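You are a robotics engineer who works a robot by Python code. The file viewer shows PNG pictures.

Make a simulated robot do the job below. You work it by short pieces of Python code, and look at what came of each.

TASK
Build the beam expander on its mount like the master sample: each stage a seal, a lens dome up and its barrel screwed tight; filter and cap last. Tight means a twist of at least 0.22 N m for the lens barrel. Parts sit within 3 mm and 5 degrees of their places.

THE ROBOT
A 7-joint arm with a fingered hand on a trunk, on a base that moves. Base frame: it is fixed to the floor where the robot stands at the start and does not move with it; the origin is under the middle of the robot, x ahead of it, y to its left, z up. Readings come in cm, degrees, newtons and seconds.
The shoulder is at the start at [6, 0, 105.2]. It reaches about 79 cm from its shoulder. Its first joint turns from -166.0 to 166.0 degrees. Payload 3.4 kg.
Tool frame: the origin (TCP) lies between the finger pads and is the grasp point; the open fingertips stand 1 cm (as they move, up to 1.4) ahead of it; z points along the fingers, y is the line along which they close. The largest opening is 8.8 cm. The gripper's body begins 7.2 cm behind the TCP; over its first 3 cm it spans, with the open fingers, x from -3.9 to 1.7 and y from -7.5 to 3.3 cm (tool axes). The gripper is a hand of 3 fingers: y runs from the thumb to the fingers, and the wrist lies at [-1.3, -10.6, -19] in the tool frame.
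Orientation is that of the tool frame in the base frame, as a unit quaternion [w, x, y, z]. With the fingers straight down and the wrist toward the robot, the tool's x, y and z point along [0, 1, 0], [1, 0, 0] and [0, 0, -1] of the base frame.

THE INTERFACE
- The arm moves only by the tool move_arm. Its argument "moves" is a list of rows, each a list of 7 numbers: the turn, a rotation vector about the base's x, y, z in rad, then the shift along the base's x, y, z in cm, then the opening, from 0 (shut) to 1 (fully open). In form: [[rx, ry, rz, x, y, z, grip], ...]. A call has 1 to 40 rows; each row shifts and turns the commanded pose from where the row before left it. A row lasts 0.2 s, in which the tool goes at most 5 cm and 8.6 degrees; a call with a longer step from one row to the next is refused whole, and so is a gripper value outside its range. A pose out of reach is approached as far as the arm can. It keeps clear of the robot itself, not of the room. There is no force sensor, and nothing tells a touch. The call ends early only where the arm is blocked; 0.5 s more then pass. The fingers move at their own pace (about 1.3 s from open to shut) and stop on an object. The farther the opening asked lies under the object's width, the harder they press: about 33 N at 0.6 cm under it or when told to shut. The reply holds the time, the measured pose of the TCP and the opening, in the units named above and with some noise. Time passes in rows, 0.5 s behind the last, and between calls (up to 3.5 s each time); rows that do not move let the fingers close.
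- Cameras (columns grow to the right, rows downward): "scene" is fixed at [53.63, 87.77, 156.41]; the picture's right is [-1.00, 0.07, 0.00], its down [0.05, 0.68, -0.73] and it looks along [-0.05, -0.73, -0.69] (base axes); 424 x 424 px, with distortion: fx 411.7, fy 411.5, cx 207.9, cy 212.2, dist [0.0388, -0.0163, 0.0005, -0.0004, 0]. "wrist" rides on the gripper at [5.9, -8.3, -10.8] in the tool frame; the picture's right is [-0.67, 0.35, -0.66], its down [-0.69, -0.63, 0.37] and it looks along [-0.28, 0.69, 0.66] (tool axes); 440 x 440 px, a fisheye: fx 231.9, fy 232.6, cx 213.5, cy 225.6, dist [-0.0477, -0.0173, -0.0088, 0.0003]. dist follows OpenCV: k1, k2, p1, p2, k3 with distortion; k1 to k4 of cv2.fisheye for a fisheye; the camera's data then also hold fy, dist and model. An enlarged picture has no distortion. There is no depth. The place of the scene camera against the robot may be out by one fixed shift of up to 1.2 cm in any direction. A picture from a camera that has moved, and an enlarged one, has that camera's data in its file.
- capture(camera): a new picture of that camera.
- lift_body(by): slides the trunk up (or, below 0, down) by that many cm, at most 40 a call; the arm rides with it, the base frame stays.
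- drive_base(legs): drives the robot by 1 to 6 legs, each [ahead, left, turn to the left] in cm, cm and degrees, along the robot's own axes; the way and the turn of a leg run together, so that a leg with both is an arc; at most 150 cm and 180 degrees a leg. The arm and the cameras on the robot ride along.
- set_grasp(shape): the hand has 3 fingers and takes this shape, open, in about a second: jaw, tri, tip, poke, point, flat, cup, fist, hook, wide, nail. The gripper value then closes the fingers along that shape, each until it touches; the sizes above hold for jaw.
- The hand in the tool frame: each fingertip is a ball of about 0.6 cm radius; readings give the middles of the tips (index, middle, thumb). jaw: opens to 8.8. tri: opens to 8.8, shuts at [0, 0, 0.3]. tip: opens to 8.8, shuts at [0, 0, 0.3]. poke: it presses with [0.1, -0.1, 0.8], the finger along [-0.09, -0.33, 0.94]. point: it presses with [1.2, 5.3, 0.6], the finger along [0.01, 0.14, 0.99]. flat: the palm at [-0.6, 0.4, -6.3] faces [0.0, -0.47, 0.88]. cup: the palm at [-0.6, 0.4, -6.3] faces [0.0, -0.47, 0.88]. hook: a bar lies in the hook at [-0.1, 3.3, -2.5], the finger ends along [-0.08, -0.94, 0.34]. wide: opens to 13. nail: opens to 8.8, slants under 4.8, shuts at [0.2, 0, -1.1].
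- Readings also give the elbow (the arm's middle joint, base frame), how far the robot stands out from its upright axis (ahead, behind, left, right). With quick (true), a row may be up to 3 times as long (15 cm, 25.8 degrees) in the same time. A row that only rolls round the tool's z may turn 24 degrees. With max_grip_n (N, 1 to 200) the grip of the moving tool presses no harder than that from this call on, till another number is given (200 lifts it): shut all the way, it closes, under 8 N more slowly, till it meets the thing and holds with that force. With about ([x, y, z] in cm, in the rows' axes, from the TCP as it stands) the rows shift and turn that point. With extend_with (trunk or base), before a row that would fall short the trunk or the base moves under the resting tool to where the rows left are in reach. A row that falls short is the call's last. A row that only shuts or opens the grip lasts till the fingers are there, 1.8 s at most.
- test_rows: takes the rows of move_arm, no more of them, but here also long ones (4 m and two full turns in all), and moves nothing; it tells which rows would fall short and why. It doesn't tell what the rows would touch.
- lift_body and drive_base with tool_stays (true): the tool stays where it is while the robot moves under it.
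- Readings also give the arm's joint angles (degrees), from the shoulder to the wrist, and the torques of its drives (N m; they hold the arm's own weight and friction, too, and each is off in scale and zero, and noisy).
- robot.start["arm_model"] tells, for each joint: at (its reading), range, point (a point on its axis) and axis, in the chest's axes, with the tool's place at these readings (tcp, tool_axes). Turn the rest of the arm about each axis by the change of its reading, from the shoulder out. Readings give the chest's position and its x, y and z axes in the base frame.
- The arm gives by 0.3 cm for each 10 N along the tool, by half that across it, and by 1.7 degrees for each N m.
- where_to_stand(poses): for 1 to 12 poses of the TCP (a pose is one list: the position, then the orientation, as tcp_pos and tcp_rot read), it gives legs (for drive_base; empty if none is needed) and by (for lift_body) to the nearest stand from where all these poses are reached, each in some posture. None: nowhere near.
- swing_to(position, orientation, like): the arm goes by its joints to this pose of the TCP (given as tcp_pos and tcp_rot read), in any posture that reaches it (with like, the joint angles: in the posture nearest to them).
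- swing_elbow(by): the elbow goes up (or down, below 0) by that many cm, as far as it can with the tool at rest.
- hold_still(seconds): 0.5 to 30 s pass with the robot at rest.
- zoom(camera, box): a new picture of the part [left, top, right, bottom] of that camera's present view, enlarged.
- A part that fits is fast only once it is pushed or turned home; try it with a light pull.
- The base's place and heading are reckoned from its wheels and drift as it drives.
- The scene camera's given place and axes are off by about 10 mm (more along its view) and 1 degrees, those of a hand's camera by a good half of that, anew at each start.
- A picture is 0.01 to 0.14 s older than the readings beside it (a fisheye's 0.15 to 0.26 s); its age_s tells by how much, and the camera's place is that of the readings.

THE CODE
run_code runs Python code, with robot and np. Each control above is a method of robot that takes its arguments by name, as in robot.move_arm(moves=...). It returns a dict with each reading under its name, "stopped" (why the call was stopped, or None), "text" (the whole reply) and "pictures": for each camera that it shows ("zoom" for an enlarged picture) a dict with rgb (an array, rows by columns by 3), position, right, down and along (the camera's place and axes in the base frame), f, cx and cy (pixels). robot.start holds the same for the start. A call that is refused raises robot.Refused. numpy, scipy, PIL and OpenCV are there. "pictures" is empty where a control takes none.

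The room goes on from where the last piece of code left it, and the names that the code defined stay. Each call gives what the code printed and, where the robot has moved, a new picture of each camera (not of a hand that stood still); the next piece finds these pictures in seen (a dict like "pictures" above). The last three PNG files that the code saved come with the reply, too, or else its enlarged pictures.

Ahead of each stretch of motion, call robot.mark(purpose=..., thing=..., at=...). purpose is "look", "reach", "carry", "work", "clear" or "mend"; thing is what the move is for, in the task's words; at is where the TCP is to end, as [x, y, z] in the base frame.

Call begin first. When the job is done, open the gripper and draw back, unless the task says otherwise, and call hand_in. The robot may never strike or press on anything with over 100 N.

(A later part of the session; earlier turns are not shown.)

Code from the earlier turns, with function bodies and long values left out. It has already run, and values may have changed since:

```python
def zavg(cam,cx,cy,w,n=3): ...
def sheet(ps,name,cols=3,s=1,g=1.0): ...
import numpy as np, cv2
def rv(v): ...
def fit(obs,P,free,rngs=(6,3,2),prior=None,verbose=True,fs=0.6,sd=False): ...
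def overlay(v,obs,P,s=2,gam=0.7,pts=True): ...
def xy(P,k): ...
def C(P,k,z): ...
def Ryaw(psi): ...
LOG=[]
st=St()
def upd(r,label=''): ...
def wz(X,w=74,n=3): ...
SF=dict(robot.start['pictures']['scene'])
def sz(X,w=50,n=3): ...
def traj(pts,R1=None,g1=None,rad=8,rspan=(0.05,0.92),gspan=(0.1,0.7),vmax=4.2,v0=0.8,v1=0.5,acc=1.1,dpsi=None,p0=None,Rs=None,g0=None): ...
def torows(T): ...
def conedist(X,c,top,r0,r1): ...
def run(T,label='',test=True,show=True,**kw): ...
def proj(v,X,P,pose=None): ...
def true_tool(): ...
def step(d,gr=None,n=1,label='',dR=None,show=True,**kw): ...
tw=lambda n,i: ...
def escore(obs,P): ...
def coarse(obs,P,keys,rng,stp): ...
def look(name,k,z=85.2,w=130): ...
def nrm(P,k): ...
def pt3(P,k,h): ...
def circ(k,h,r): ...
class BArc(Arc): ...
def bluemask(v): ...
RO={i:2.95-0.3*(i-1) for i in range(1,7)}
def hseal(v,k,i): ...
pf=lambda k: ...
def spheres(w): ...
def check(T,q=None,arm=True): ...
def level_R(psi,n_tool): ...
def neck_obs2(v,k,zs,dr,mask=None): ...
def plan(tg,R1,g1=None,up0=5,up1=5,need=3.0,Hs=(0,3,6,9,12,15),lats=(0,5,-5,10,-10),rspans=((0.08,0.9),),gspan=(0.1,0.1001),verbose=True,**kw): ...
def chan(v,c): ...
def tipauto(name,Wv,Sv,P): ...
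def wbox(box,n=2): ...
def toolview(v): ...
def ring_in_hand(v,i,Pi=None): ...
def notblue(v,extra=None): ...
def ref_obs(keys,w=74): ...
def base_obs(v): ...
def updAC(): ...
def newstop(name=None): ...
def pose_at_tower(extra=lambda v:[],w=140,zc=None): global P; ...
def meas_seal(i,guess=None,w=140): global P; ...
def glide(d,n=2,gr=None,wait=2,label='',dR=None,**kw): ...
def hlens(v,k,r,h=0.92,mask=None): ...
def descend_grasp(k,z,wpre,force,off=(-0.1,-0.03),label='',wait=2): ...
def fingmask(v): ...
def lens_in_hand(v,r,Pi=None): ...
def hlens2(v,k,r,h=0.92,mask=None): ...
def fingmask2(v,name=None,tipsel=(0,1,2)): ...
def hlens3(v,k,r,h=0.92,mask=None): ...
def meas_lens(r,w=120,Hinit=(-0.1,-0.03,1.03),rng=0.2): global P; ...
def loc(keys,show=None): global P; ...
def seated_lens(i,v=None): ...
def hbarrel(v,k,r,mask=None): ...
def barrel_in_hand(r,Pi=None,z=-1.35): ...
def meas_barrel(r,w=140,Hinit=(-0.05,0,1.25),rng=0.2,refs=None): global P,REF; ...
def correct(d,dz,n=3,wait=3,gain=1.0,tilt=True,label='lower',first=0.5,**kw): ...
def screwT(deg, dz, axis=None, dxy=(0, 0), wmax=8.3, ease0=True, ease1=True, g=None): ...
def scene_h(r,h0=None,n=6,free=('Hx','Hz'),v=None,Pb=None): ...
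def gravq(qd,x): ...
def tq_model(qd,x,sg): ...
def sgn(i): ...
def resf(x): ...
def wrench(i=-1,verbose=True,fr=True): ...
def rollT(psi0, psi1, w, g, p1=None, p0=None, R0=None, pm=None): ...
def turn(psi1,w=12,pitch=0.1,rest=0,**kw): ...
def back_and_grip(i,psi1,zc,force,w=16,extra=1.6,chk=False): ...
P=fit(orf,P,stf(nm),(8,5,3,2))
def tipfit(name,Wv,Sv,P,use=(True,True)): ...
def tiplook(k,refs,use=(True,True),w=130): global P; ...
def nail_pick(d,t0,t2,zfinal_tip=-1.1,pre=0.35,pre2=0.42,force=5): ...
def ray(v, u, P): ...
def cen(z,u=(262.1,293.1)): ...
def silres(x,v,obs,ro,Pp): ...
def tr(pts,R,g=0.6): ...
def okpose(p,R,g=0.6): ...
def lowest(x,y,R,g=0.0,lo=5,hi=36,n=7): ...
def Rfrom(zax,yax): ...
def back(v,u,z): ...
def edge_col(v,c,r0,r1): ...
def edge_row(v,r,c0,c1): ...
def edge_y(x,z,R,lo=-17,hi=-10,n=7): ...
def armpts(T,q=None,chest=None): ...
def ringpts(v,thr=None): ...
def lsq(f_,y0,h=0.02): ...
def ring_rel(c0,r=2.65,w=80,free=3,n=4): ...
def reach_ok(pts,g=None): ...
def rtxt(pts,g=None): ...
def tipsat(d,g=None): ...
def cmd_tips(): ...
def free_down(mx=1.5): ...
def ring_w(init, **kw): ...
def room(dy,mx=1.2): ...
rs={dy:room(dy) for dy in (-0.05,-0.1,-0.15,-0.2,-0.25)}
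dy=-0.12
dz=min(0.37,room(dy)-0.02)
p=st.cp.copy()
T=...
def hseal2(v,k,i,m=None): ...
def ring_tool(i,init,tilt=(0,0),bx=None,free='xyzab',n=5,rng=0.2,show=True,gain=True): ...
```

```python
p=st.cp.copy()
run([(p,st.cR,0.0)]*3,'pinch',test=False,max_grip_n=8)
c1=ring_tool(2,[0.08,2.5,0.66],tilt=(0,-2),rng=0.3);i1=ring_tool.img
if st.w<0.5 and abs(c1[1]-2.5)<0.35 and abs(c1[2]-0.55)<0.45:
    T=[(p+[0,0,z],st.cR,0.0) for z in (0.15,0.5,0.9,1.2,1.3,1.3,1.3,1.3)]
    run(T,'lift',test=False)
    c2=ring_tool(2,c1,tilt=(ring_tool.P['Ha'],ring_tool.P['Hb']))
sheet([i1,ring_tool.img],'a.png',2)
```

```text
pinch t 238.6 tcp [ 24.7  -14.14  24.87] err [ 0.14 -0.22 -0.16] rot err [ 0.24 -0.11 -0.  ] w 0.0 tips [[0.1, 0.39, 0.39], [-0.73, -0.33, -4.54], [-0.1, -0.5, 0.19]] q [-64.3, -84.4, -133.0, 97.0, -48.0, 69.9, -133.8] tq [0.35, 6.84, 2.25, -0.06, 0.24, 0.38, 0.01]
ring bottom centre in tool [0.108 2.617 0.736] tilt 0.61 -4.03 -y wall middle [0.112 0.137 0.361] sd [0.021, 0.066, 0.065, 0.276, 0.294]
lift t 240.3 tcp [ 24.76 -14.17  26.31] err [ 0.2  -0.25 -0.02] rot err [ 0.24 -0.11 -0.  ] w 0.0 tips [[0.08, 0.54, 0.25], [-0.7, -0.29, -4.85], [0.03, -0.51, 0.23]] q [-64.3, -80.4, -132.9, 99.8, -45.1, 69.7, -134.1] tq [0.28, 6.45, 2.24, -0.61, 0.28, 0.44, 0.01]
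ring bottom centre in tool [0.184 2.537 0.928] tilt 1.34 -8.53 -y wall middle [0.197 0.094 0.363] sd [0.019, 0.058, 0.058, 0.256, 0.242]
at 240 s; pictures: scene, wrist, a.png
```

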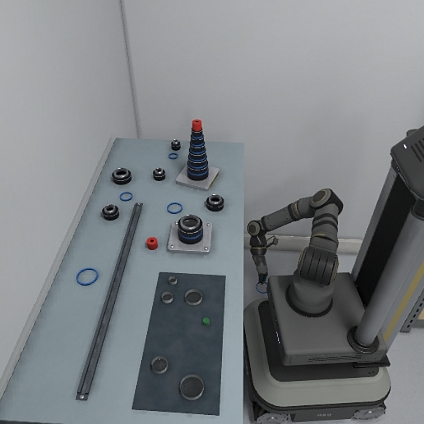

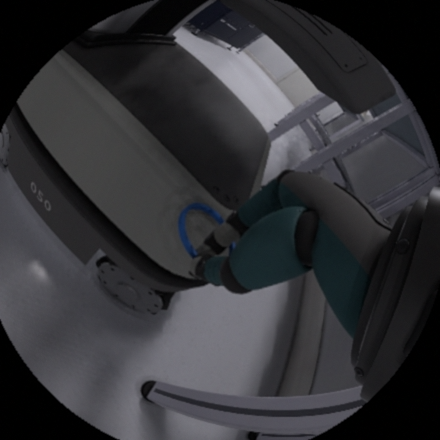

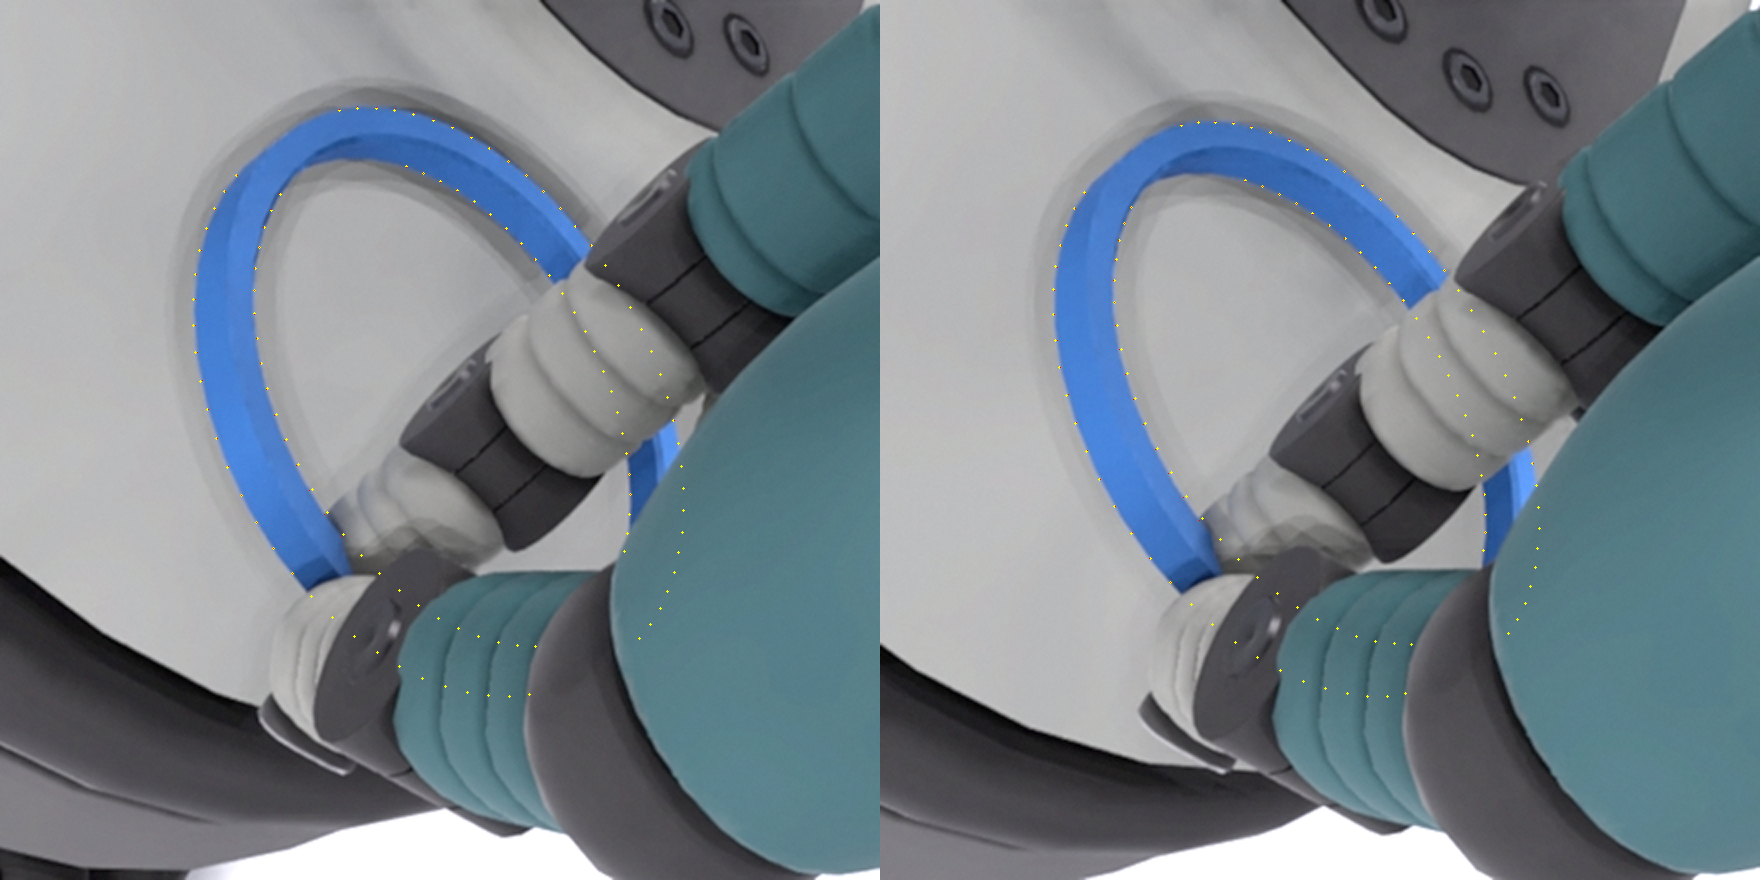

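```python
p=st.cp.copy()
T=[(p+[0,y,0.35*y/2.2],st.cR,0.0) for y in (0.4,1.1,1.8,2.2,2.2,2.2)]
run(T,'over deck')
c3=ring_tool(2,c2,tilt=(ring_tool.P['Ha'],ring_tool.P['Hb']));i1=ring_tool.img
upd(robot.hold_still(seconds=3),'hold');print(st.r['time'],st.tips.tolist())
c4=ring_tool(2,c3,tilt=(ring_tool.P['Ha'],ring_tool.P['Hb']))
sheet([i1,ring_tool.img],'a.png',2)
```

```text
over deck t 241.8 tcp [ 24.66 -11.92  26.64] err [ 0.1  -0.2  -0.04] rot err [ 0.24 -0.11 -0.  ] w 0.0 tips [[0.08, 0.54, 0.25], [-0.67, -0.22, -4.89], [0.05, -0.43, 0.22]] q [-62.7, -78.7, -132.9, 105.6, -45.9, 67.0, -131.6] tq [0.61, 6.59, 2.26, 0.04, 0.32, 0.47, -0.02]
ring bottom centre in tool [0.182 2.538 0.932] tilt 1.35 -8.55 -y wall middle [0.195 0.095 0.366] sd [0.02, 0.06, 0.06, 0.261, 0.257]
244.8 [[0.08, 0.54, 0.25], [-0.73, -0.2, -4.98], [0.01, -0.54, 0.3]]
ring bottom centre in tool [-0.278  2.829  1.204] tilt -0.17 -5.7 -y wall middle [-0.28   0.361  0.758] sd [0.034, 0.12, 0.127, 0.447, 0.454]
at 245 s; pictures: scene, wrist, a.png
```

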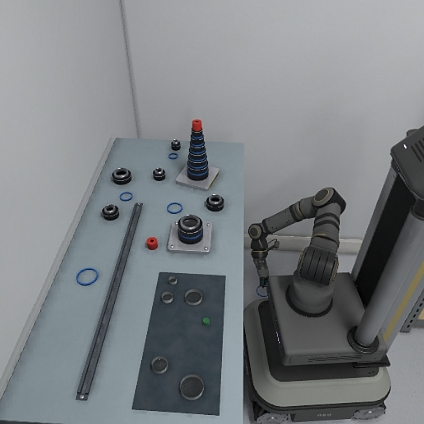

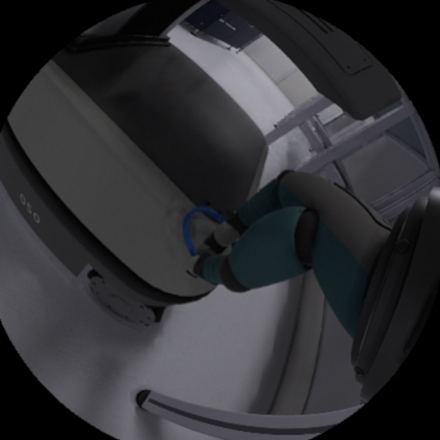

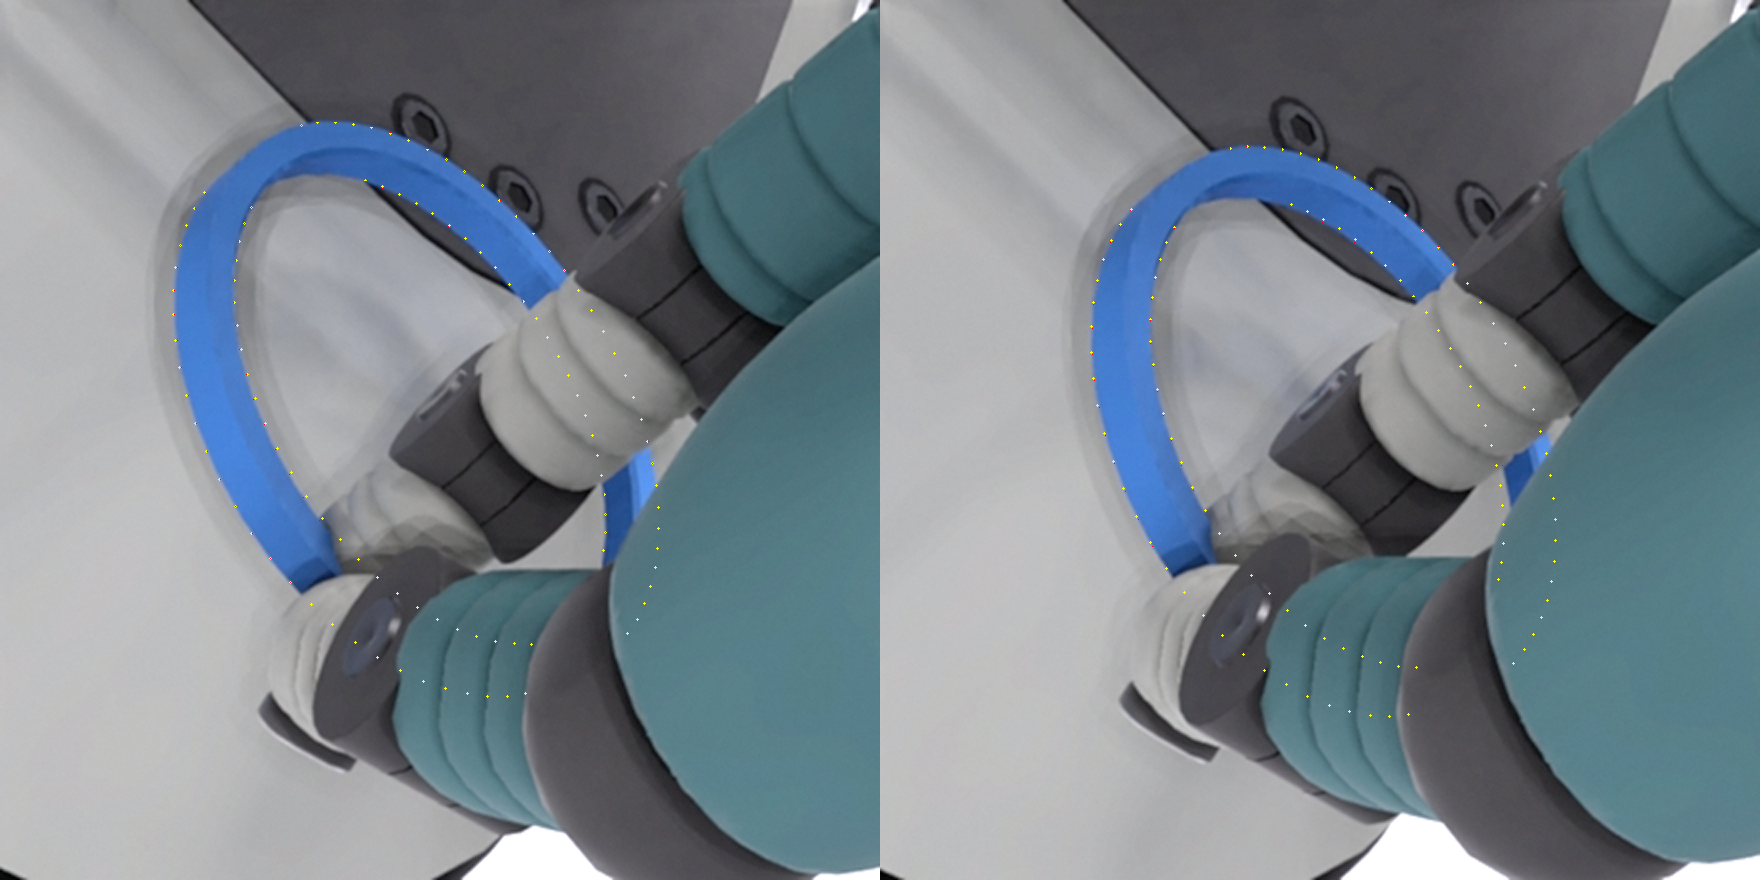

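```python
def ring_wall(i,init,tilt,ywall=0.05,**kw):
    v=wbox(kw.get('bx',[160,190,260,290]),kw.get('n',5));v['rgb']=np.clip(v['rgb']*(110/np.median(v['rgb'])),0,255);q=toolview(v);Pq=dict(P)
    Pq.update(Hx=init[0],Hy=-init[1],Hz=-init[2],Ha=tilt[0],Hb=tilt[1]);o=hseal2(q,'H',i)
    Pq=coarse(o,Pq,['Hx','Hz'],0.3,0.05)
    for _ in range(2):
        n_=nrm(Pq,'H');yy=ywall+np.sqrt(max(0.1,(RO[i]-0.15)**2-Pq['Hx']**2))*n_[2]+0.2*n_[1]
        Pq['Hy']=-yy;Pq=fit(o,Pq,['Hx','Hz','Ha','Hb'],(8,5,3,2),verbose=False)
    D=np.diag([1,-1,-1.]);c=D@pt3(Pq,'H',0);n_=D@nrm(Pq,'H')
    e=np.array([0.03,ywall,0.3])-c;e-=n_*(e@n_);e/=np.linalg.norm(e);wall=c+(RO[i]-0.15)*e+0.2*n_
    print('centre',c.round(3),'tilt',round(Pq['Ha'],2),round(Pq['Hb'],2),'wall middle',wall.round(3))
    ring_wall.img=overlay(q,o,Pq,1.5,gam=0.8);ring_wall.P=Pq;ring_wall.n=n_;ring_wall.c=c;ring_wall.t=(Pq['Ha'],Pq['Hb']);return c
ims=[]
c=ring_wall(2,[-0.09,2.55,0.85],(0,-7));ims.append(ring_wall.img)
for k in range(2):
    upd(robot.hold_still(seconds=2),'hold');print(st.r['time'],st.tips.tolist())
    c=ring_wall(2,c,ring_wall.t);ims.append(ring_wall.img)
sheet(ims,'a.png',3)
```

```text
centre [-0.184  2.5    0.853] tilt 0.23 -7.08 wall middle [0.029 0.052 0.35 ]
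246.8 [[0.09, 0.45, 0.33], [-0.73, -0.2, -4.98], [-0.04, -0.56, 0.12]]
centre [0.19  2.503 0.766] tilt 0.73 -6.67 wall middle [0.03  0.048 0.277]
248.8 [[0.09, 0.45, 0.33], [-0.73, -0.2, -4.98], [0.24, -0.49, 0.29]]
centre [-0.258  2.515  0.75 ] tilt -0.65 -4.24 wall middle [0.03  0.053 0.364]
at 249 s; pictures: scene, wrist, a.png
```

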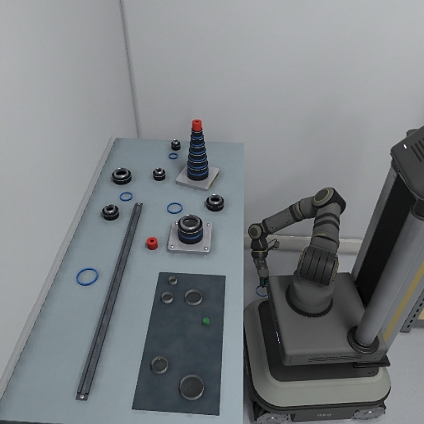

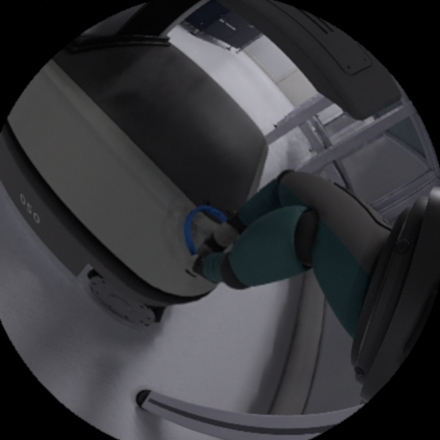

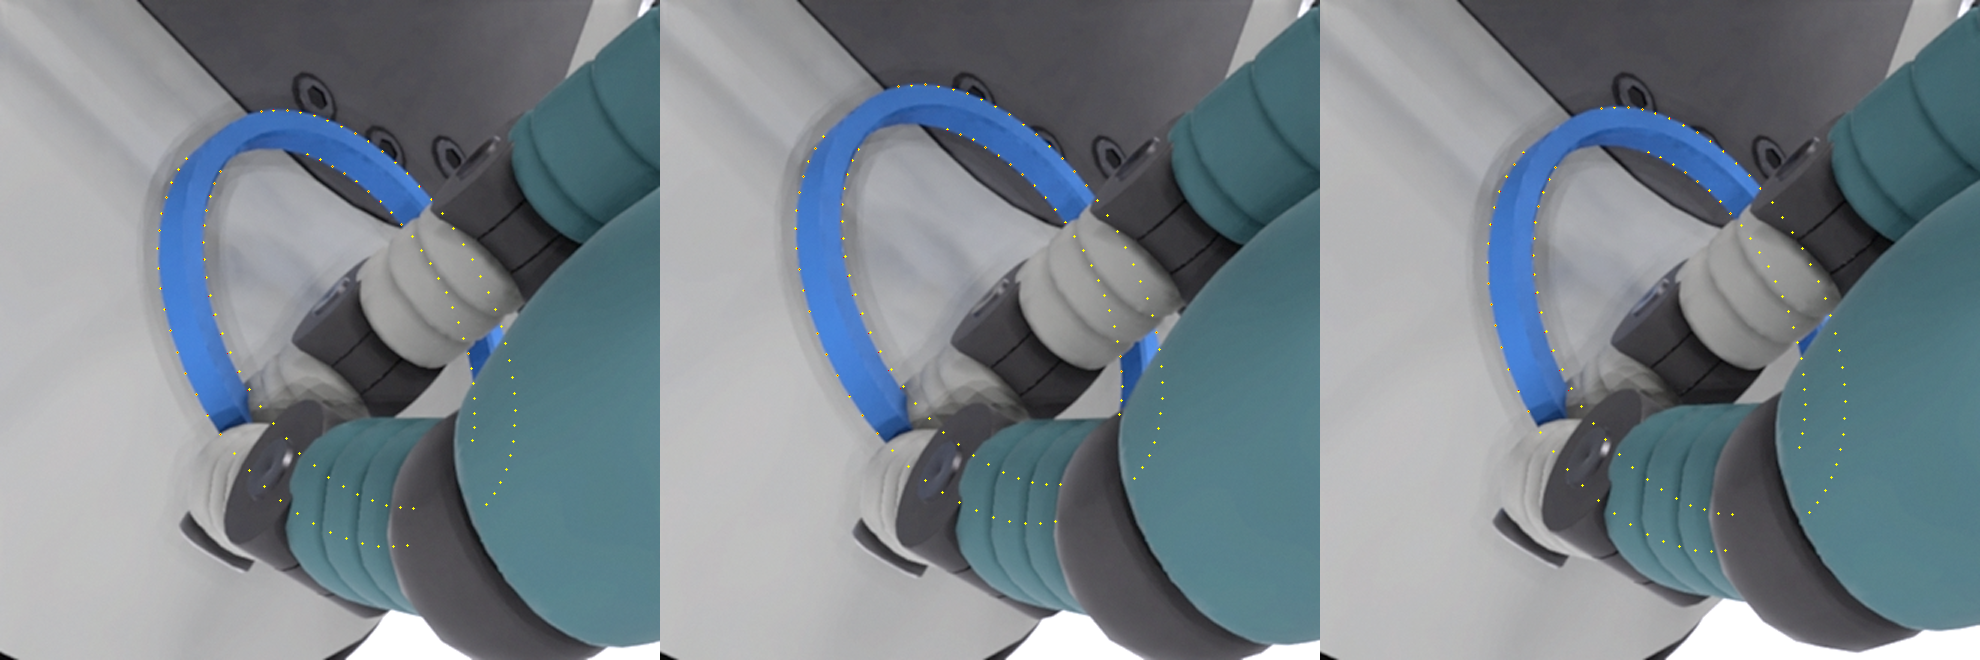

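```python
vs=[sz(np.array(p_),w,4) for p_,w in (([66,-1,86],30),([66,20,86],30),([68,50,86],40),([66,25,86],220),([54,30,85.3],70),([52,17,86],70))]
sheet([overlay(v,[],P,1.5) for v in vs],'a.png',3)
print([v['box'] for v in vs])
```

```text
[[124, 175, 154, 205], [119, 231, 149, 261], [92, 348, 132, 388], [23, 152, 243, 372], [151, 244, 221, 314], [158, 200, 228, 270]]
at 249 s; pictures: a.png
```

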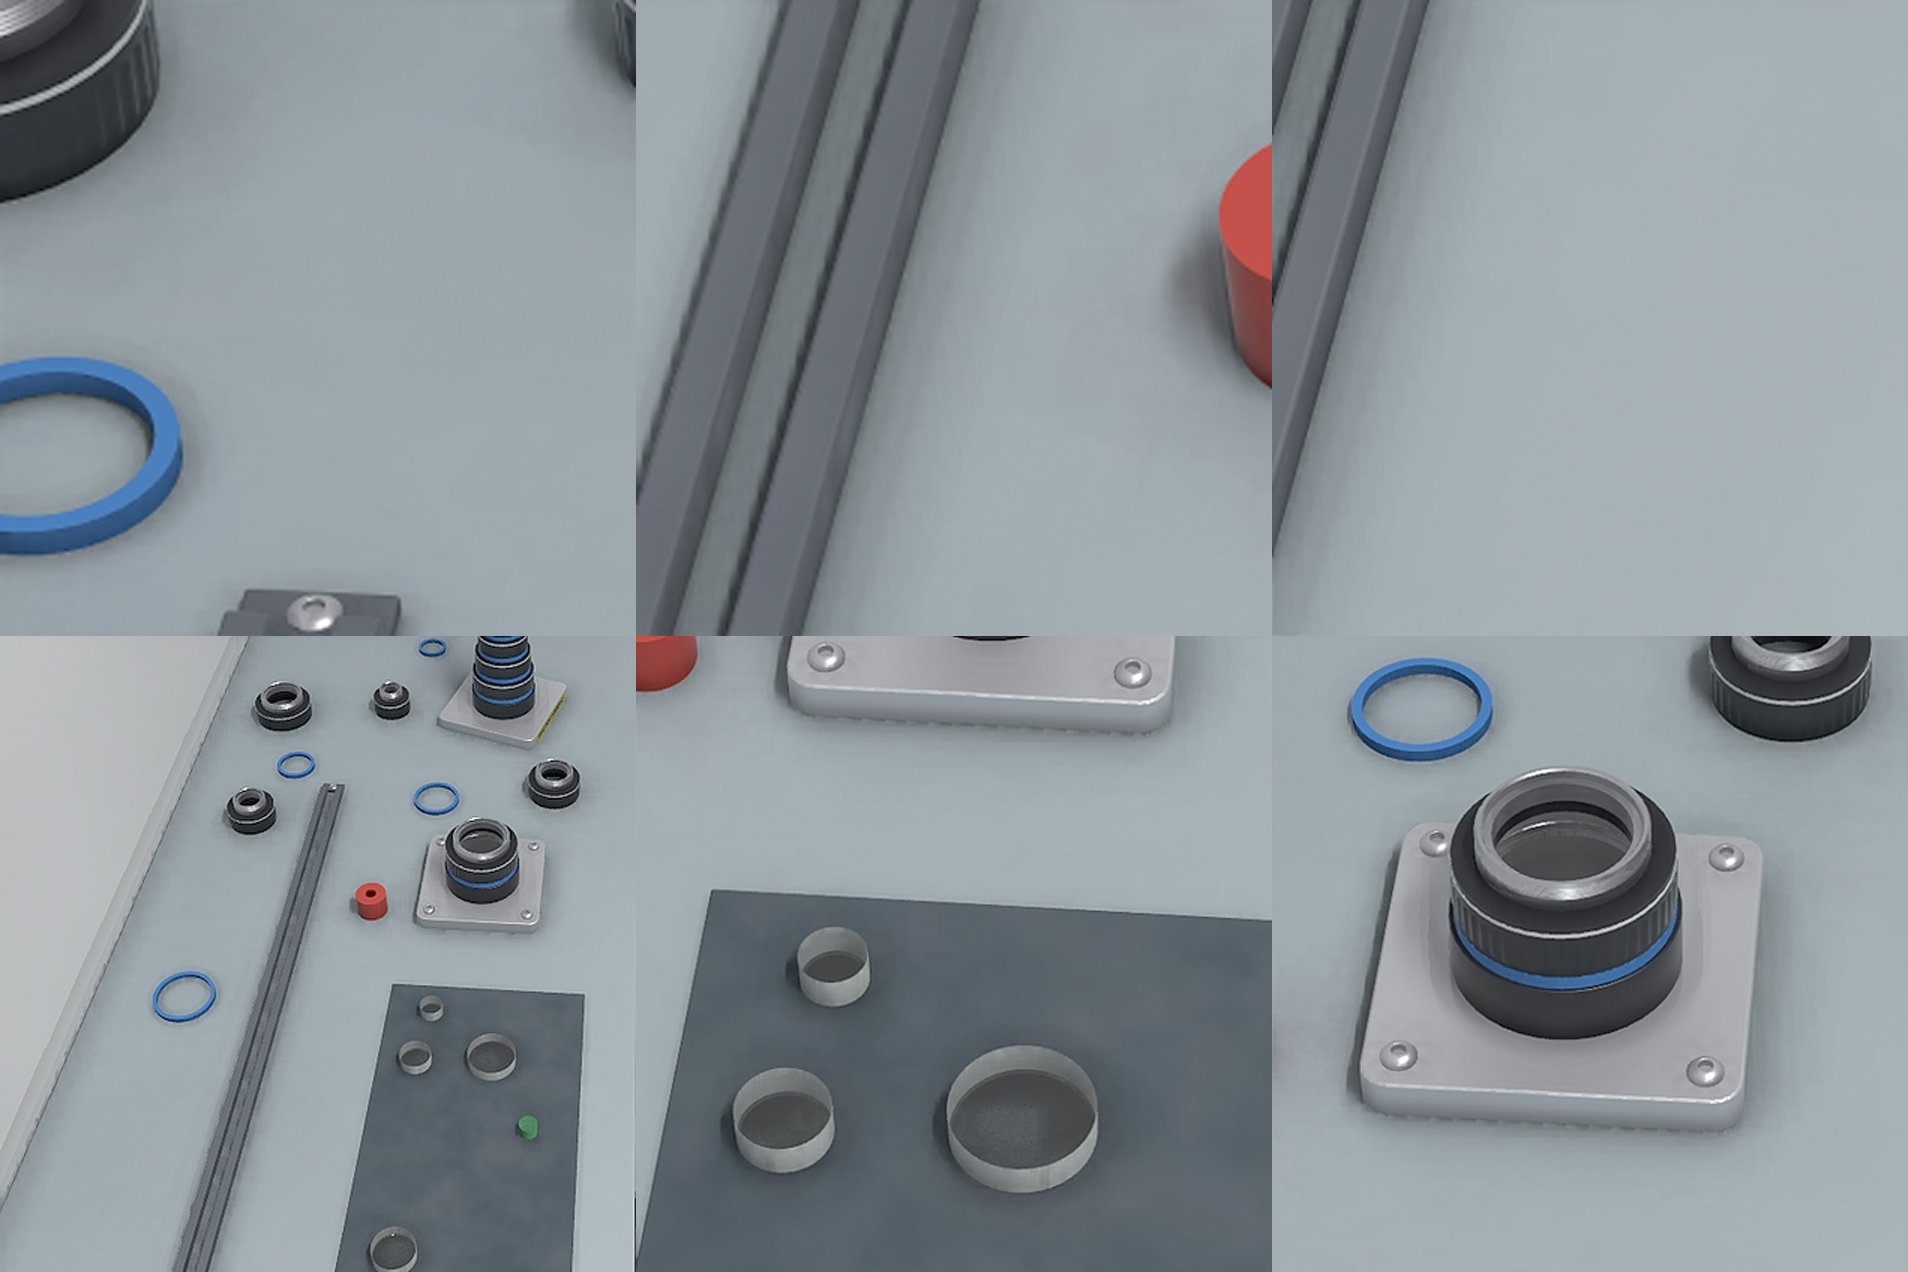

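```python
for i in (23,26,27,28,29,34,35,36,37,38,39,47,48,49,50): print(LOG[i][0],LOG[i][1]['time'],LOG[i][1]['fingertips'])
ims=[ring_wall.img]
for k in range(2):
    step([0,0,0],None,6,'wait',show=False);print(st.r['time'],st.tips.tolist())
    c=ring_wall(2,c,ring_wall.t);ims.append(ring_wall.img)
sheet(ims,'a.png',3)
```

```text
lift S1 39.2 [[-0.07, 3.09, -0.93], [-0.65, -0.18, -4.76], [-0.01, -3.23, -0.94]]
 41.3 [[-0.07, 3.09, -0.93], [-0.65, -0.18, -4.76], [-0.01, -3.23, -0.94]]
over mount 45.8 [[-0.08, 3.0, -0.86], [-0.65, -0.18, -4.76], [-0.01, -3.23, -0.94]]
lower 46.7 [[-0.08, 3.0, -0.86], [-0.65, -0.18, -4.76], [-0.01, -3.23, -0.94]]
seal down 48.0 [[-0.08, 3.0, -0.86], [-0.65, -0.18, -4.76], [-0.01, -3.23, -0.94]]
close L1 56.9 [[0.42, 2.56, 0.2], [-0.89, 2.6, 0.35], [-0.1, -2.76, 0.28]]
lift L1 58.0 [[0.42, 2.56, 0.2], [-0.89, 2.6, 0.35], [-0.1, -2.76, 0.28]]
lens over mount 61.7 [[0.46, 2.38, 0.26], [-0.9, 2.69, 0.32], [0.04, -2.67, 0.24]]
lens over seat 62.8 [[0.42, 2.6, 0.37], [-0.9, 2.69, 0.32], [-0.03, -2.87, 0.24]]
seat 63.7 [[0.52, 2.52, 0.29], [-0.9, 2.69, 0.32], [-0.03, -2.87, 0.24]]
seat 64.4 [[0.52, 2.52, 0.29], [-0.9, 2.69, 0.32], [-0.03, -2.87, 0.24]]
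close B1 77.5 [[0.52, 3.08, 0.32], [-1.0, 3.07, 0.35], [0.02, -3.31, 0.31]]
lift B1 78.5 [[0.52, 3.08, 0.32], [-1.0, 3.07, 0.35], [-0.02, -3.29, 0.17]]
barrel over mount 82.6 [[0.52, 3.05, 0.31], [-0.89, 3.09, 0.3], [-0.08, -3.29, 0.27]]
lower 84.1 [[0.52, 3.05, 0.31], [-0.89, 3.09, 0.3], [0.06, -3.44, 0.31]]
250.1 [[0.09, 0.45, 0.33], [-0.73, -0.2, -4.98], [0.08, -0.47, 0.19]]
centre [-0.199  2.514  0.747] tilt 0.03 -5.16 wall middle [0.03  0.053 0.325]
251.6 [[0.09, 0.45, 0.33], [-0.73, -0.2, -4.98], [-0.13, -0.41, 0.21]]
centre [0.272 2.475 0.84 ] tilt 1.11 -9.08 wall middle [0.03  0.049 0.248]
at 252 s; pictures: scene, wrist, a.png
```

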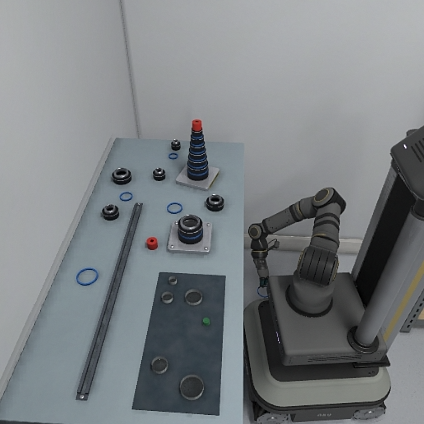

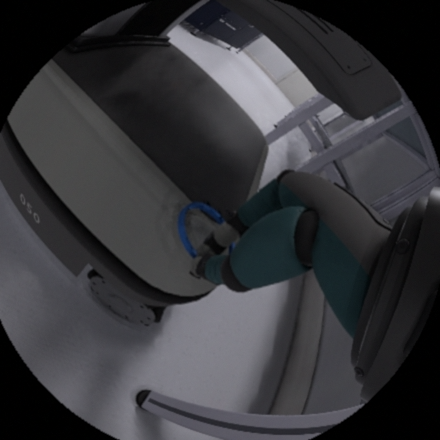

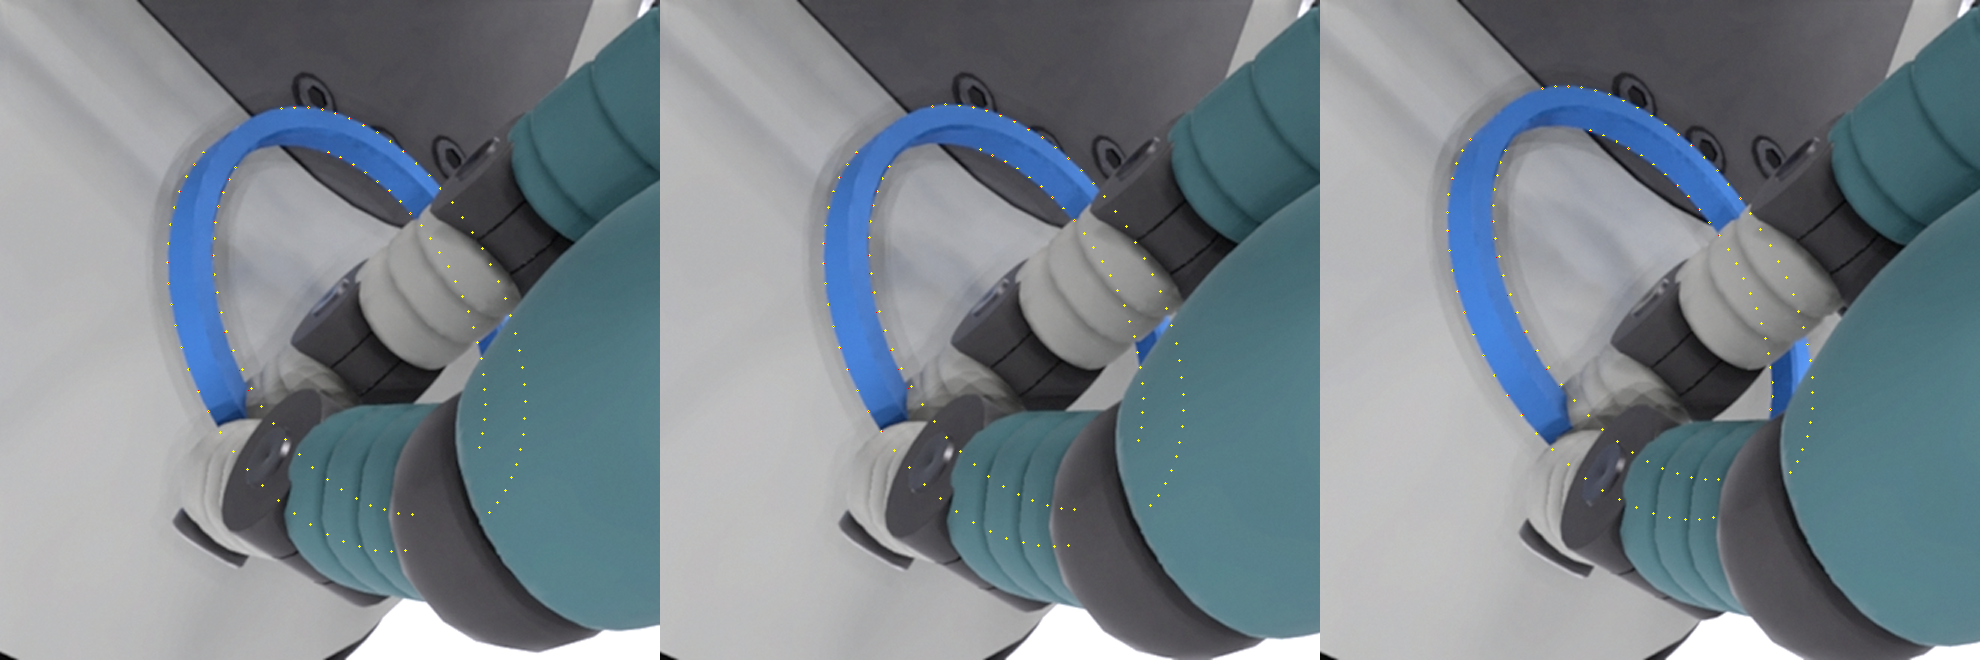

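```python
ra=zavg('scene',82,394,22,6);rb=zavg('scene',138,206,18,6);rc=zavg('scene',116,282,22,6)
sheet([overlay(v,[],P,1.5,gam=0.6) for v in (ra,rb,rc)],'a.png',3)
for u in ((82,394),(138,206),(116,282)): print(back(SF,np.array(u),85.5))
```

```text
[72.752 54.222]
[66.066  4.968]
[69.352 30.008]
at 252 s; pictures: a.png
```

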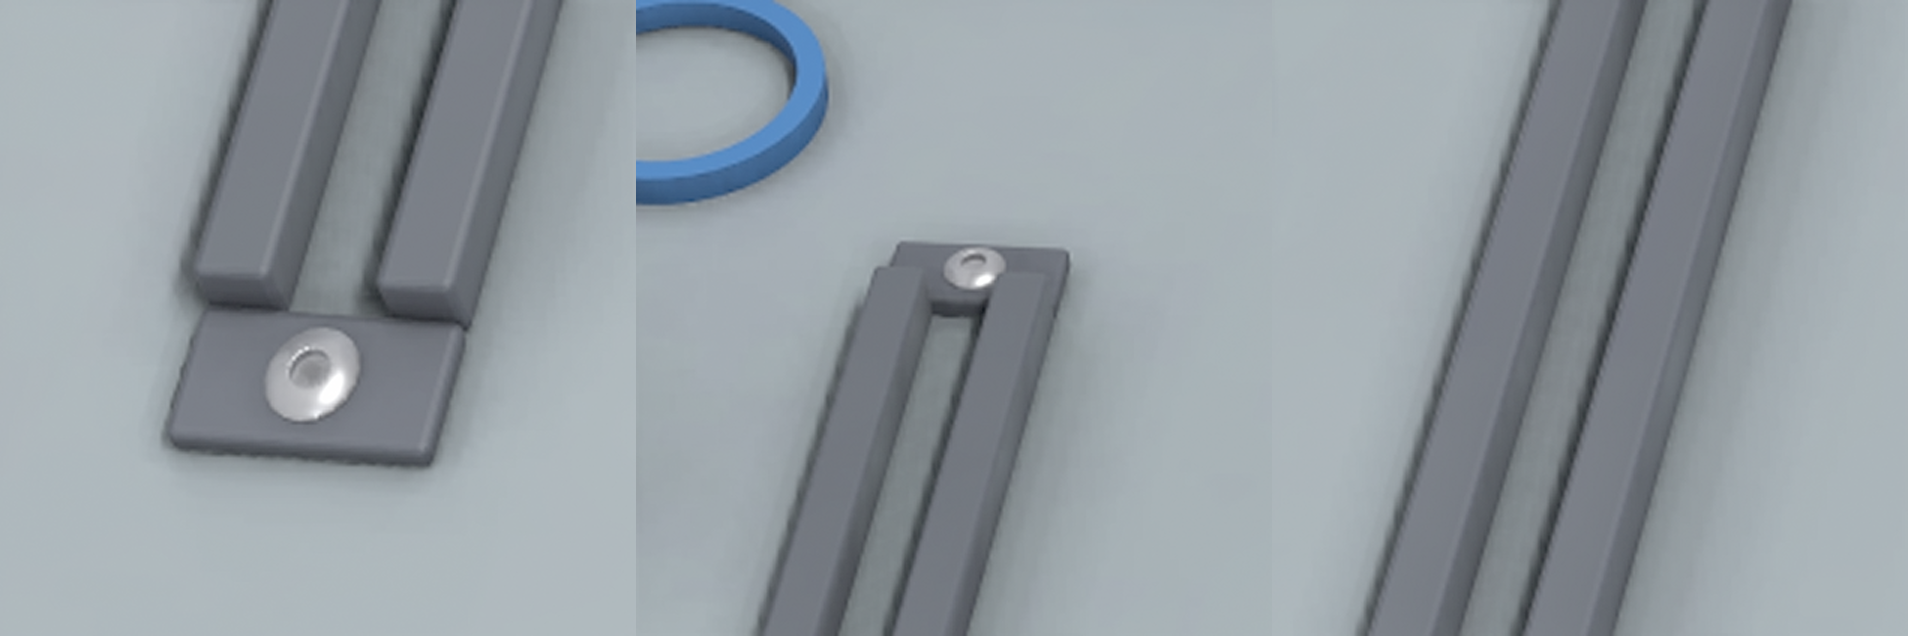

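```python
def bk(v,u,z): return back(v,(np.array(u,float)+0.5)/1.5-0.5,z)
for h in (0.4,0.6,0.8,1.0):
    zt=P['zt']
    a=[bk(ra,u,zt+h) for u in ((194,272),(272,277),(380,284),(458,290))]
    # near bar: top right edge and bottom right edge, mid rail
    tr_=bk(rc,(1688-1272,300),zt+h);br=bk(rc,(1707-1272,300),zt);tl=bk(rc,(1463-1272,300),zt+h)
    e=[bk(rb,(u[0]-636,u[1]),zt+h) for u in ((875,266),(1046,273))]
    dv=(a[0]+a[3])/2-(e[0]+e[1])/2;dv/=np.linalg.norm(dv);nv=np.array([dv[1],-dv[0]]);c0=(e[0]+e[1])/2
    print(h,'ends',((a[0]+a[3])/2).round(2),c0.round(2),'offsets',[round((p_-c0)@nv,2) for p_ in a+[tl,tr_,br]],'side bottom near end',round((bk(ra,(500,215),zt)-c0)@nv,2),'ang',np.degrees(np.arctan2(nv[1],nv[0])).round(1))
```

```text
0.4 ends [72.74 53.94] [66.05  4.09] offsets [np.float64(1.01), np.float64(0.41), np.float64(-0.41), np.float64(-1.01), np.float64(1.08), np.float64(-1.03), np.float64(-1.08)] side bottom near end -1.04 ang -7.6
0.6 ends [72.69 54.03] [66.02  4.32] offsets [np.float64(1.01), np.float64(0.41), np.float64(-0.41), np.float64(-1.01), np.float64(1.07), np.float64(-1.03), np.float64(-1.02)] side bottom near end -0.98 ang -7.6
0.8 ends [72.63 54.13] [65.98  4.55] offsets [np.float64(1.0), np.float64(0.41), np.float64(-0.41), np.float64(-1.0), np.float64(1.07), np.float64(-1.02), np.float64(-0.95)] side bottom near end -0.91 ang -7.6
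1.0 ends [72.58 54.22] [65.95  4.78] offsets [np.float64(1.0), np.float64(0.41), np.float64(-0.41), np.float64(-1.0), np.float64(1.07), np.float64(-1.02), np.float64(-0.88)] side bottom near end -0.84 ang -7.6
at 252 s; pictures: none, as the robot has not moved
```

```python
RA=np.array([66.02,4.32]);RD=np.array([72.69,54.03])-RA;RD/=np.linalg.norm(RD);RN=np.array([RD[1],-RD[0]]);RH=0.58
for z in (72,76,80): print(z,back(SF,np.array([280.,193]),z),back(SF,np.array([301.,276]),z))
robot.mark(purpose='mend',thing='seal of stage 2, back up to the bench',at=[64.5,15.4,86.2])
r=upd(robot.lift_body(by=36),'trunk up');st.cp=st.cp+[0,0,36.];print(r['time'],r['stopped'],st.p,st.cp,st.chest,st.tips.tolist())
c=ring_wall(2,c,ring_wall.t);sheet([ring_wall.img],'a.png',1)
rc_=RA+RD*10.8-RN*0.5
R1=Ryaw(-7.6)@rv([np.radians(-6),0,0]);print('y axis',R1[:,1])
tg=np.r_[rc_,P['zt']+RH+0.8]-R1@np.array([0,2.5,0.8])-np.array([0.12,-0.12,0.05])
T=traj([[26.5,-14,80],[28,-12,95],[41,3,98],[55,8,96],tg+[0,0,4.5],tg],R1,None,rad=[10,12,12,10,5],rspan=(0.35,0.85),vmax=4.0,acc=0.7,v0=0.5,v1=0.3)
st.held=0
print(len(T),check(T),min(o[2] for o in armpts(T)[:20]));print(robot.test_rows(moves=torows(T))['text'])
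print('ring-master',min(conedist((p+R@np.array([0,2.5,0.8]))[None],xy(P,'Q'),103.2,3.1,1.3)[0]-2.65 for p,R,_ in T),'ring-tower',min(conedist((p+R@np.array([0,2.5,0.8]))[None],xy(P,'M'),91.2,3.1,2.3)[0]-2.65 for p,R,_ in T))
```

```text
72 [ 22.637 -14.085] [23.827 20.291]
76 [24.061 -9.327] [25.195 23.448]
80 [25.484 -4.568] [26.563 26.605]
257.3 None [ 24.55 -11.98  62.51] [ 24.56 -11.72  62.68] [ 8.98  9.94 99.5 ] [[0.09, 0.45, 0.33], [-0.73, -0.2, -4.98], [-0.02, -0.42, 0.22]]
centre [-0.173  2.51   0.745] tilt -0.31 -5.9 wall middle [0.03  0.052 0.289]
y axis [ 0.986 -0.132  0.105]
28 ({'master': 8.0, 'tower': 2.9, 'wall': 13.0, 'reach': 39.5, 'j6': 15.1, 'elz': 103.1}, {'master': (16, 9), 'wall': (26, 6), 'tower': (27, 8)}, array([ -2.,  19.,   8., 113., -68.,  15.,  78.])) 6.8
every row is in reach
fingertips at the last pose, as now bent (base frame): [[64.8, 15.4, 86.6], [63.6, 14.8, 91.8], [63.9, 15.4, 86.6]]
ring-master 7.4896412131999845 ring-tower 5.5218753749261875
at 257 s; pictures: scene, wrist, a.png
```

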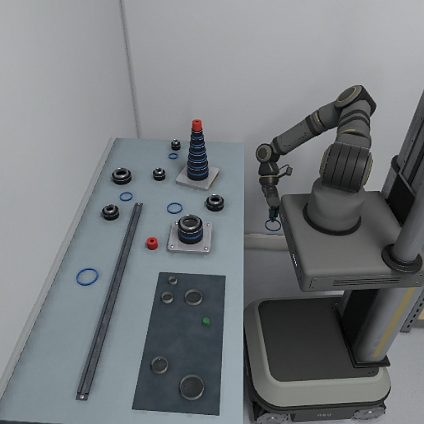

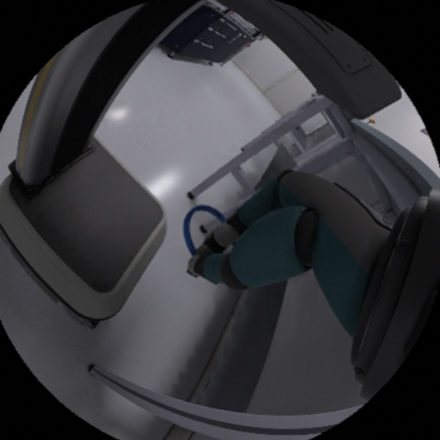

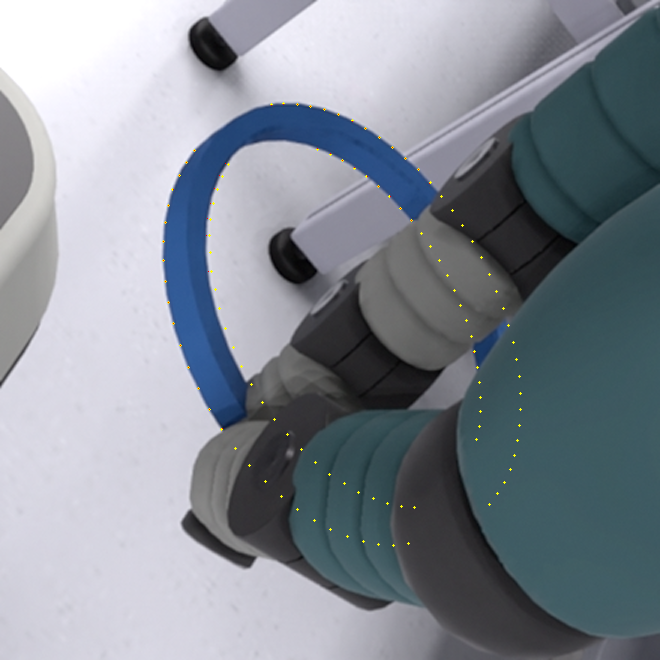

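```python
T=traj([[27,-17,74],[29,-14,95],[41,3,98],[55,8,96],tg+[0,0,4.5],tg],R1,None,rad=[10,12,12,10,5],rspan=(0.35,0.85),vmax=4.0,acc=0.7,v0=0.5,v1=0.3)
cc=check(T);print(len(T),cc,min(o[2] for o in armpts(T)[:18]))
if cc[0]['master']>3:
    run(T+[T[-1]]*2,'over rail')
    c=ring_wall(2,c,ring_wall.t)
    newstop()
    for k in ['L3','L5','L6','cap','S3','S5','B4','B2','S4','L2','L4','F']: print(k,proj(st.f,C(P,k,85.6),P)[0].round(0),end='; ')
    sheet([ring_wall.img,overlay(sz(st.p+[2,0,-0.5],40,4),[],P,1.6)],'a.png',2)
```

```text
28 ({'master': 7.8, 'tower': 2.9, 'wall': 13.0, 'reach': 40.2, 'j6': 15.2, 'elz': 103.0}, {'master': (16, 9), 'wall': (26, 6), 'tower': (27, 8)}, array([ -1.,  19.,   9., 113., -68.,  15.,  78.])) 6.0
over rail t 263.7 tcp [64.21 15.57 86.84] err [-0.08  0.02 -0.08] rot err [0.08 0.15 0.14] w 0.0 tips [[0.18, 0.4, 0.33], [-0.73, -0.2, -4.98], [0.06, -0.37, 0.22]] q [-3.7, 19.2, 6.0, 113.2, -66.6, 14.1, 77.1] tq [0.3, -5.76, -0.8, -5.4, -0.21, -0.18, 0.05]
centre [-0.009  2.496  0.776] tilt -0.71 -8.18 wall middle [0.029 0.05  0.224]
L3 [-19. 212.]; L5 [-30. 157.]; L6 [-33. 204.]; cap [128. 265.]; S3 [131.  99.]; S5 [296. 294.]; B4 [263. 241.]; B2 [320. 306.]; S4 [257. 400.]; L2 [ 55. 158.]; L4 [ 12. 116.]; F [ 36. 201.];
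at 264 s; pictures: scene, wrist, a.png
```

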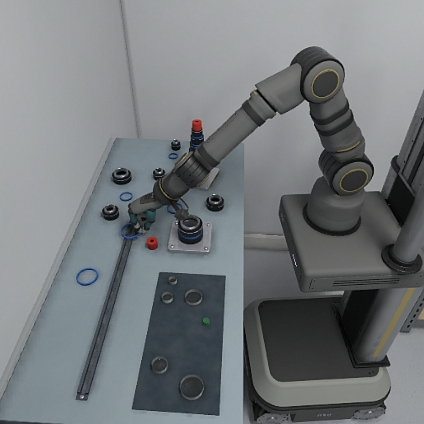

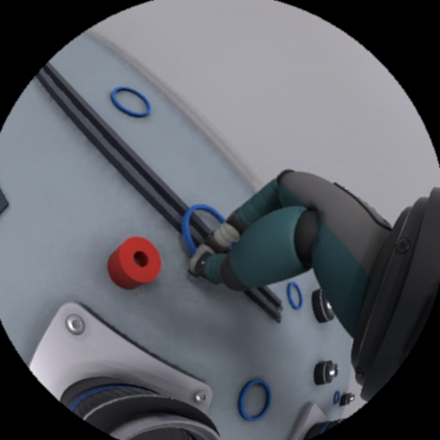

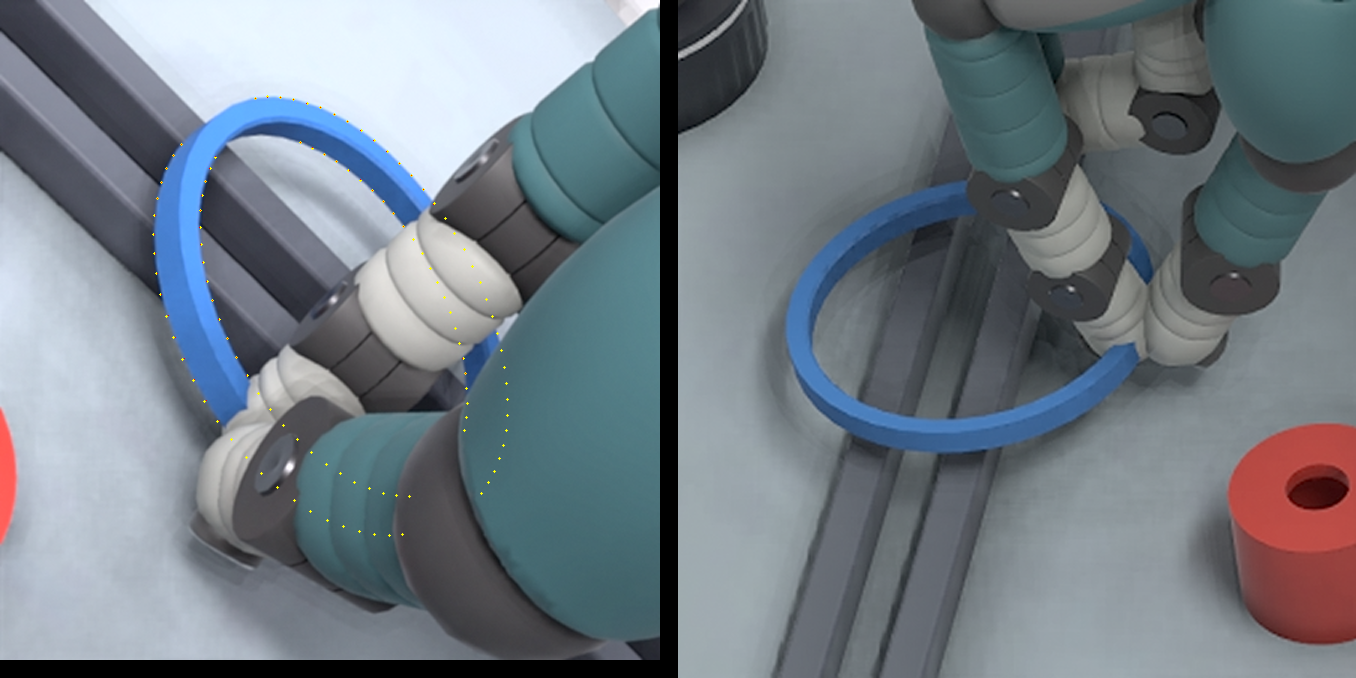

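```python
Vr,orf=loc(['cap','S3','S4','S5'])
def ring_world(i,guess,free='xyzab',w=110,ws=40,rng=0.3,name='a.png',extra=[]):
    global P
    Wv=wz(np.array(guess),w,3);Sv=sz(np.array(guess),ws,4)
    P.update(Hx=guess[0],Hy=guess[1],Hz=guess[2],Ha=0,Hb=0)
    oh=hseal(Sv,'H',i)+hseal(Wv,'H',i)
    if rng: P=coarse(oh,P,['Hx','Hy','Hz'],rng,0.1)
    P=fit(oh,P,['H'+c for c in free],(8,5,3,2),sd=True)
    pT,RT=true_tool();c=pt3(P,'H',0)
    print('ring',c.round(3),'tilt',round(P['Ha'],2),round(P['Hb'],2),'above bench',round(c[2]-P['zt'],3),'off rail',round((c[:2]-RA)@RN,2),'in tool',(RT.T@(c-pT)).round(3))
    sheet([overlay(v,oh,P,2) for v in (Wv,Sv)]+extra,name,2);return c
pT,RT=true_tool();cw=ring_world(2,pT+RT@c)
```

```text
n 400 med|r| 0.26 out 0%
tool [64.33  15.574 86.911] true-cmd [ 0.036  0.024 -0.012]
n 141 med|r| 0.35 out 0%
ring [66.928 15.21  86.359] tilt 2.01 -0.82 above bench 1.3 off rail -0.55 in tool [-0.022  2.551  0.825]
at 264 s; pictures: a.png
```

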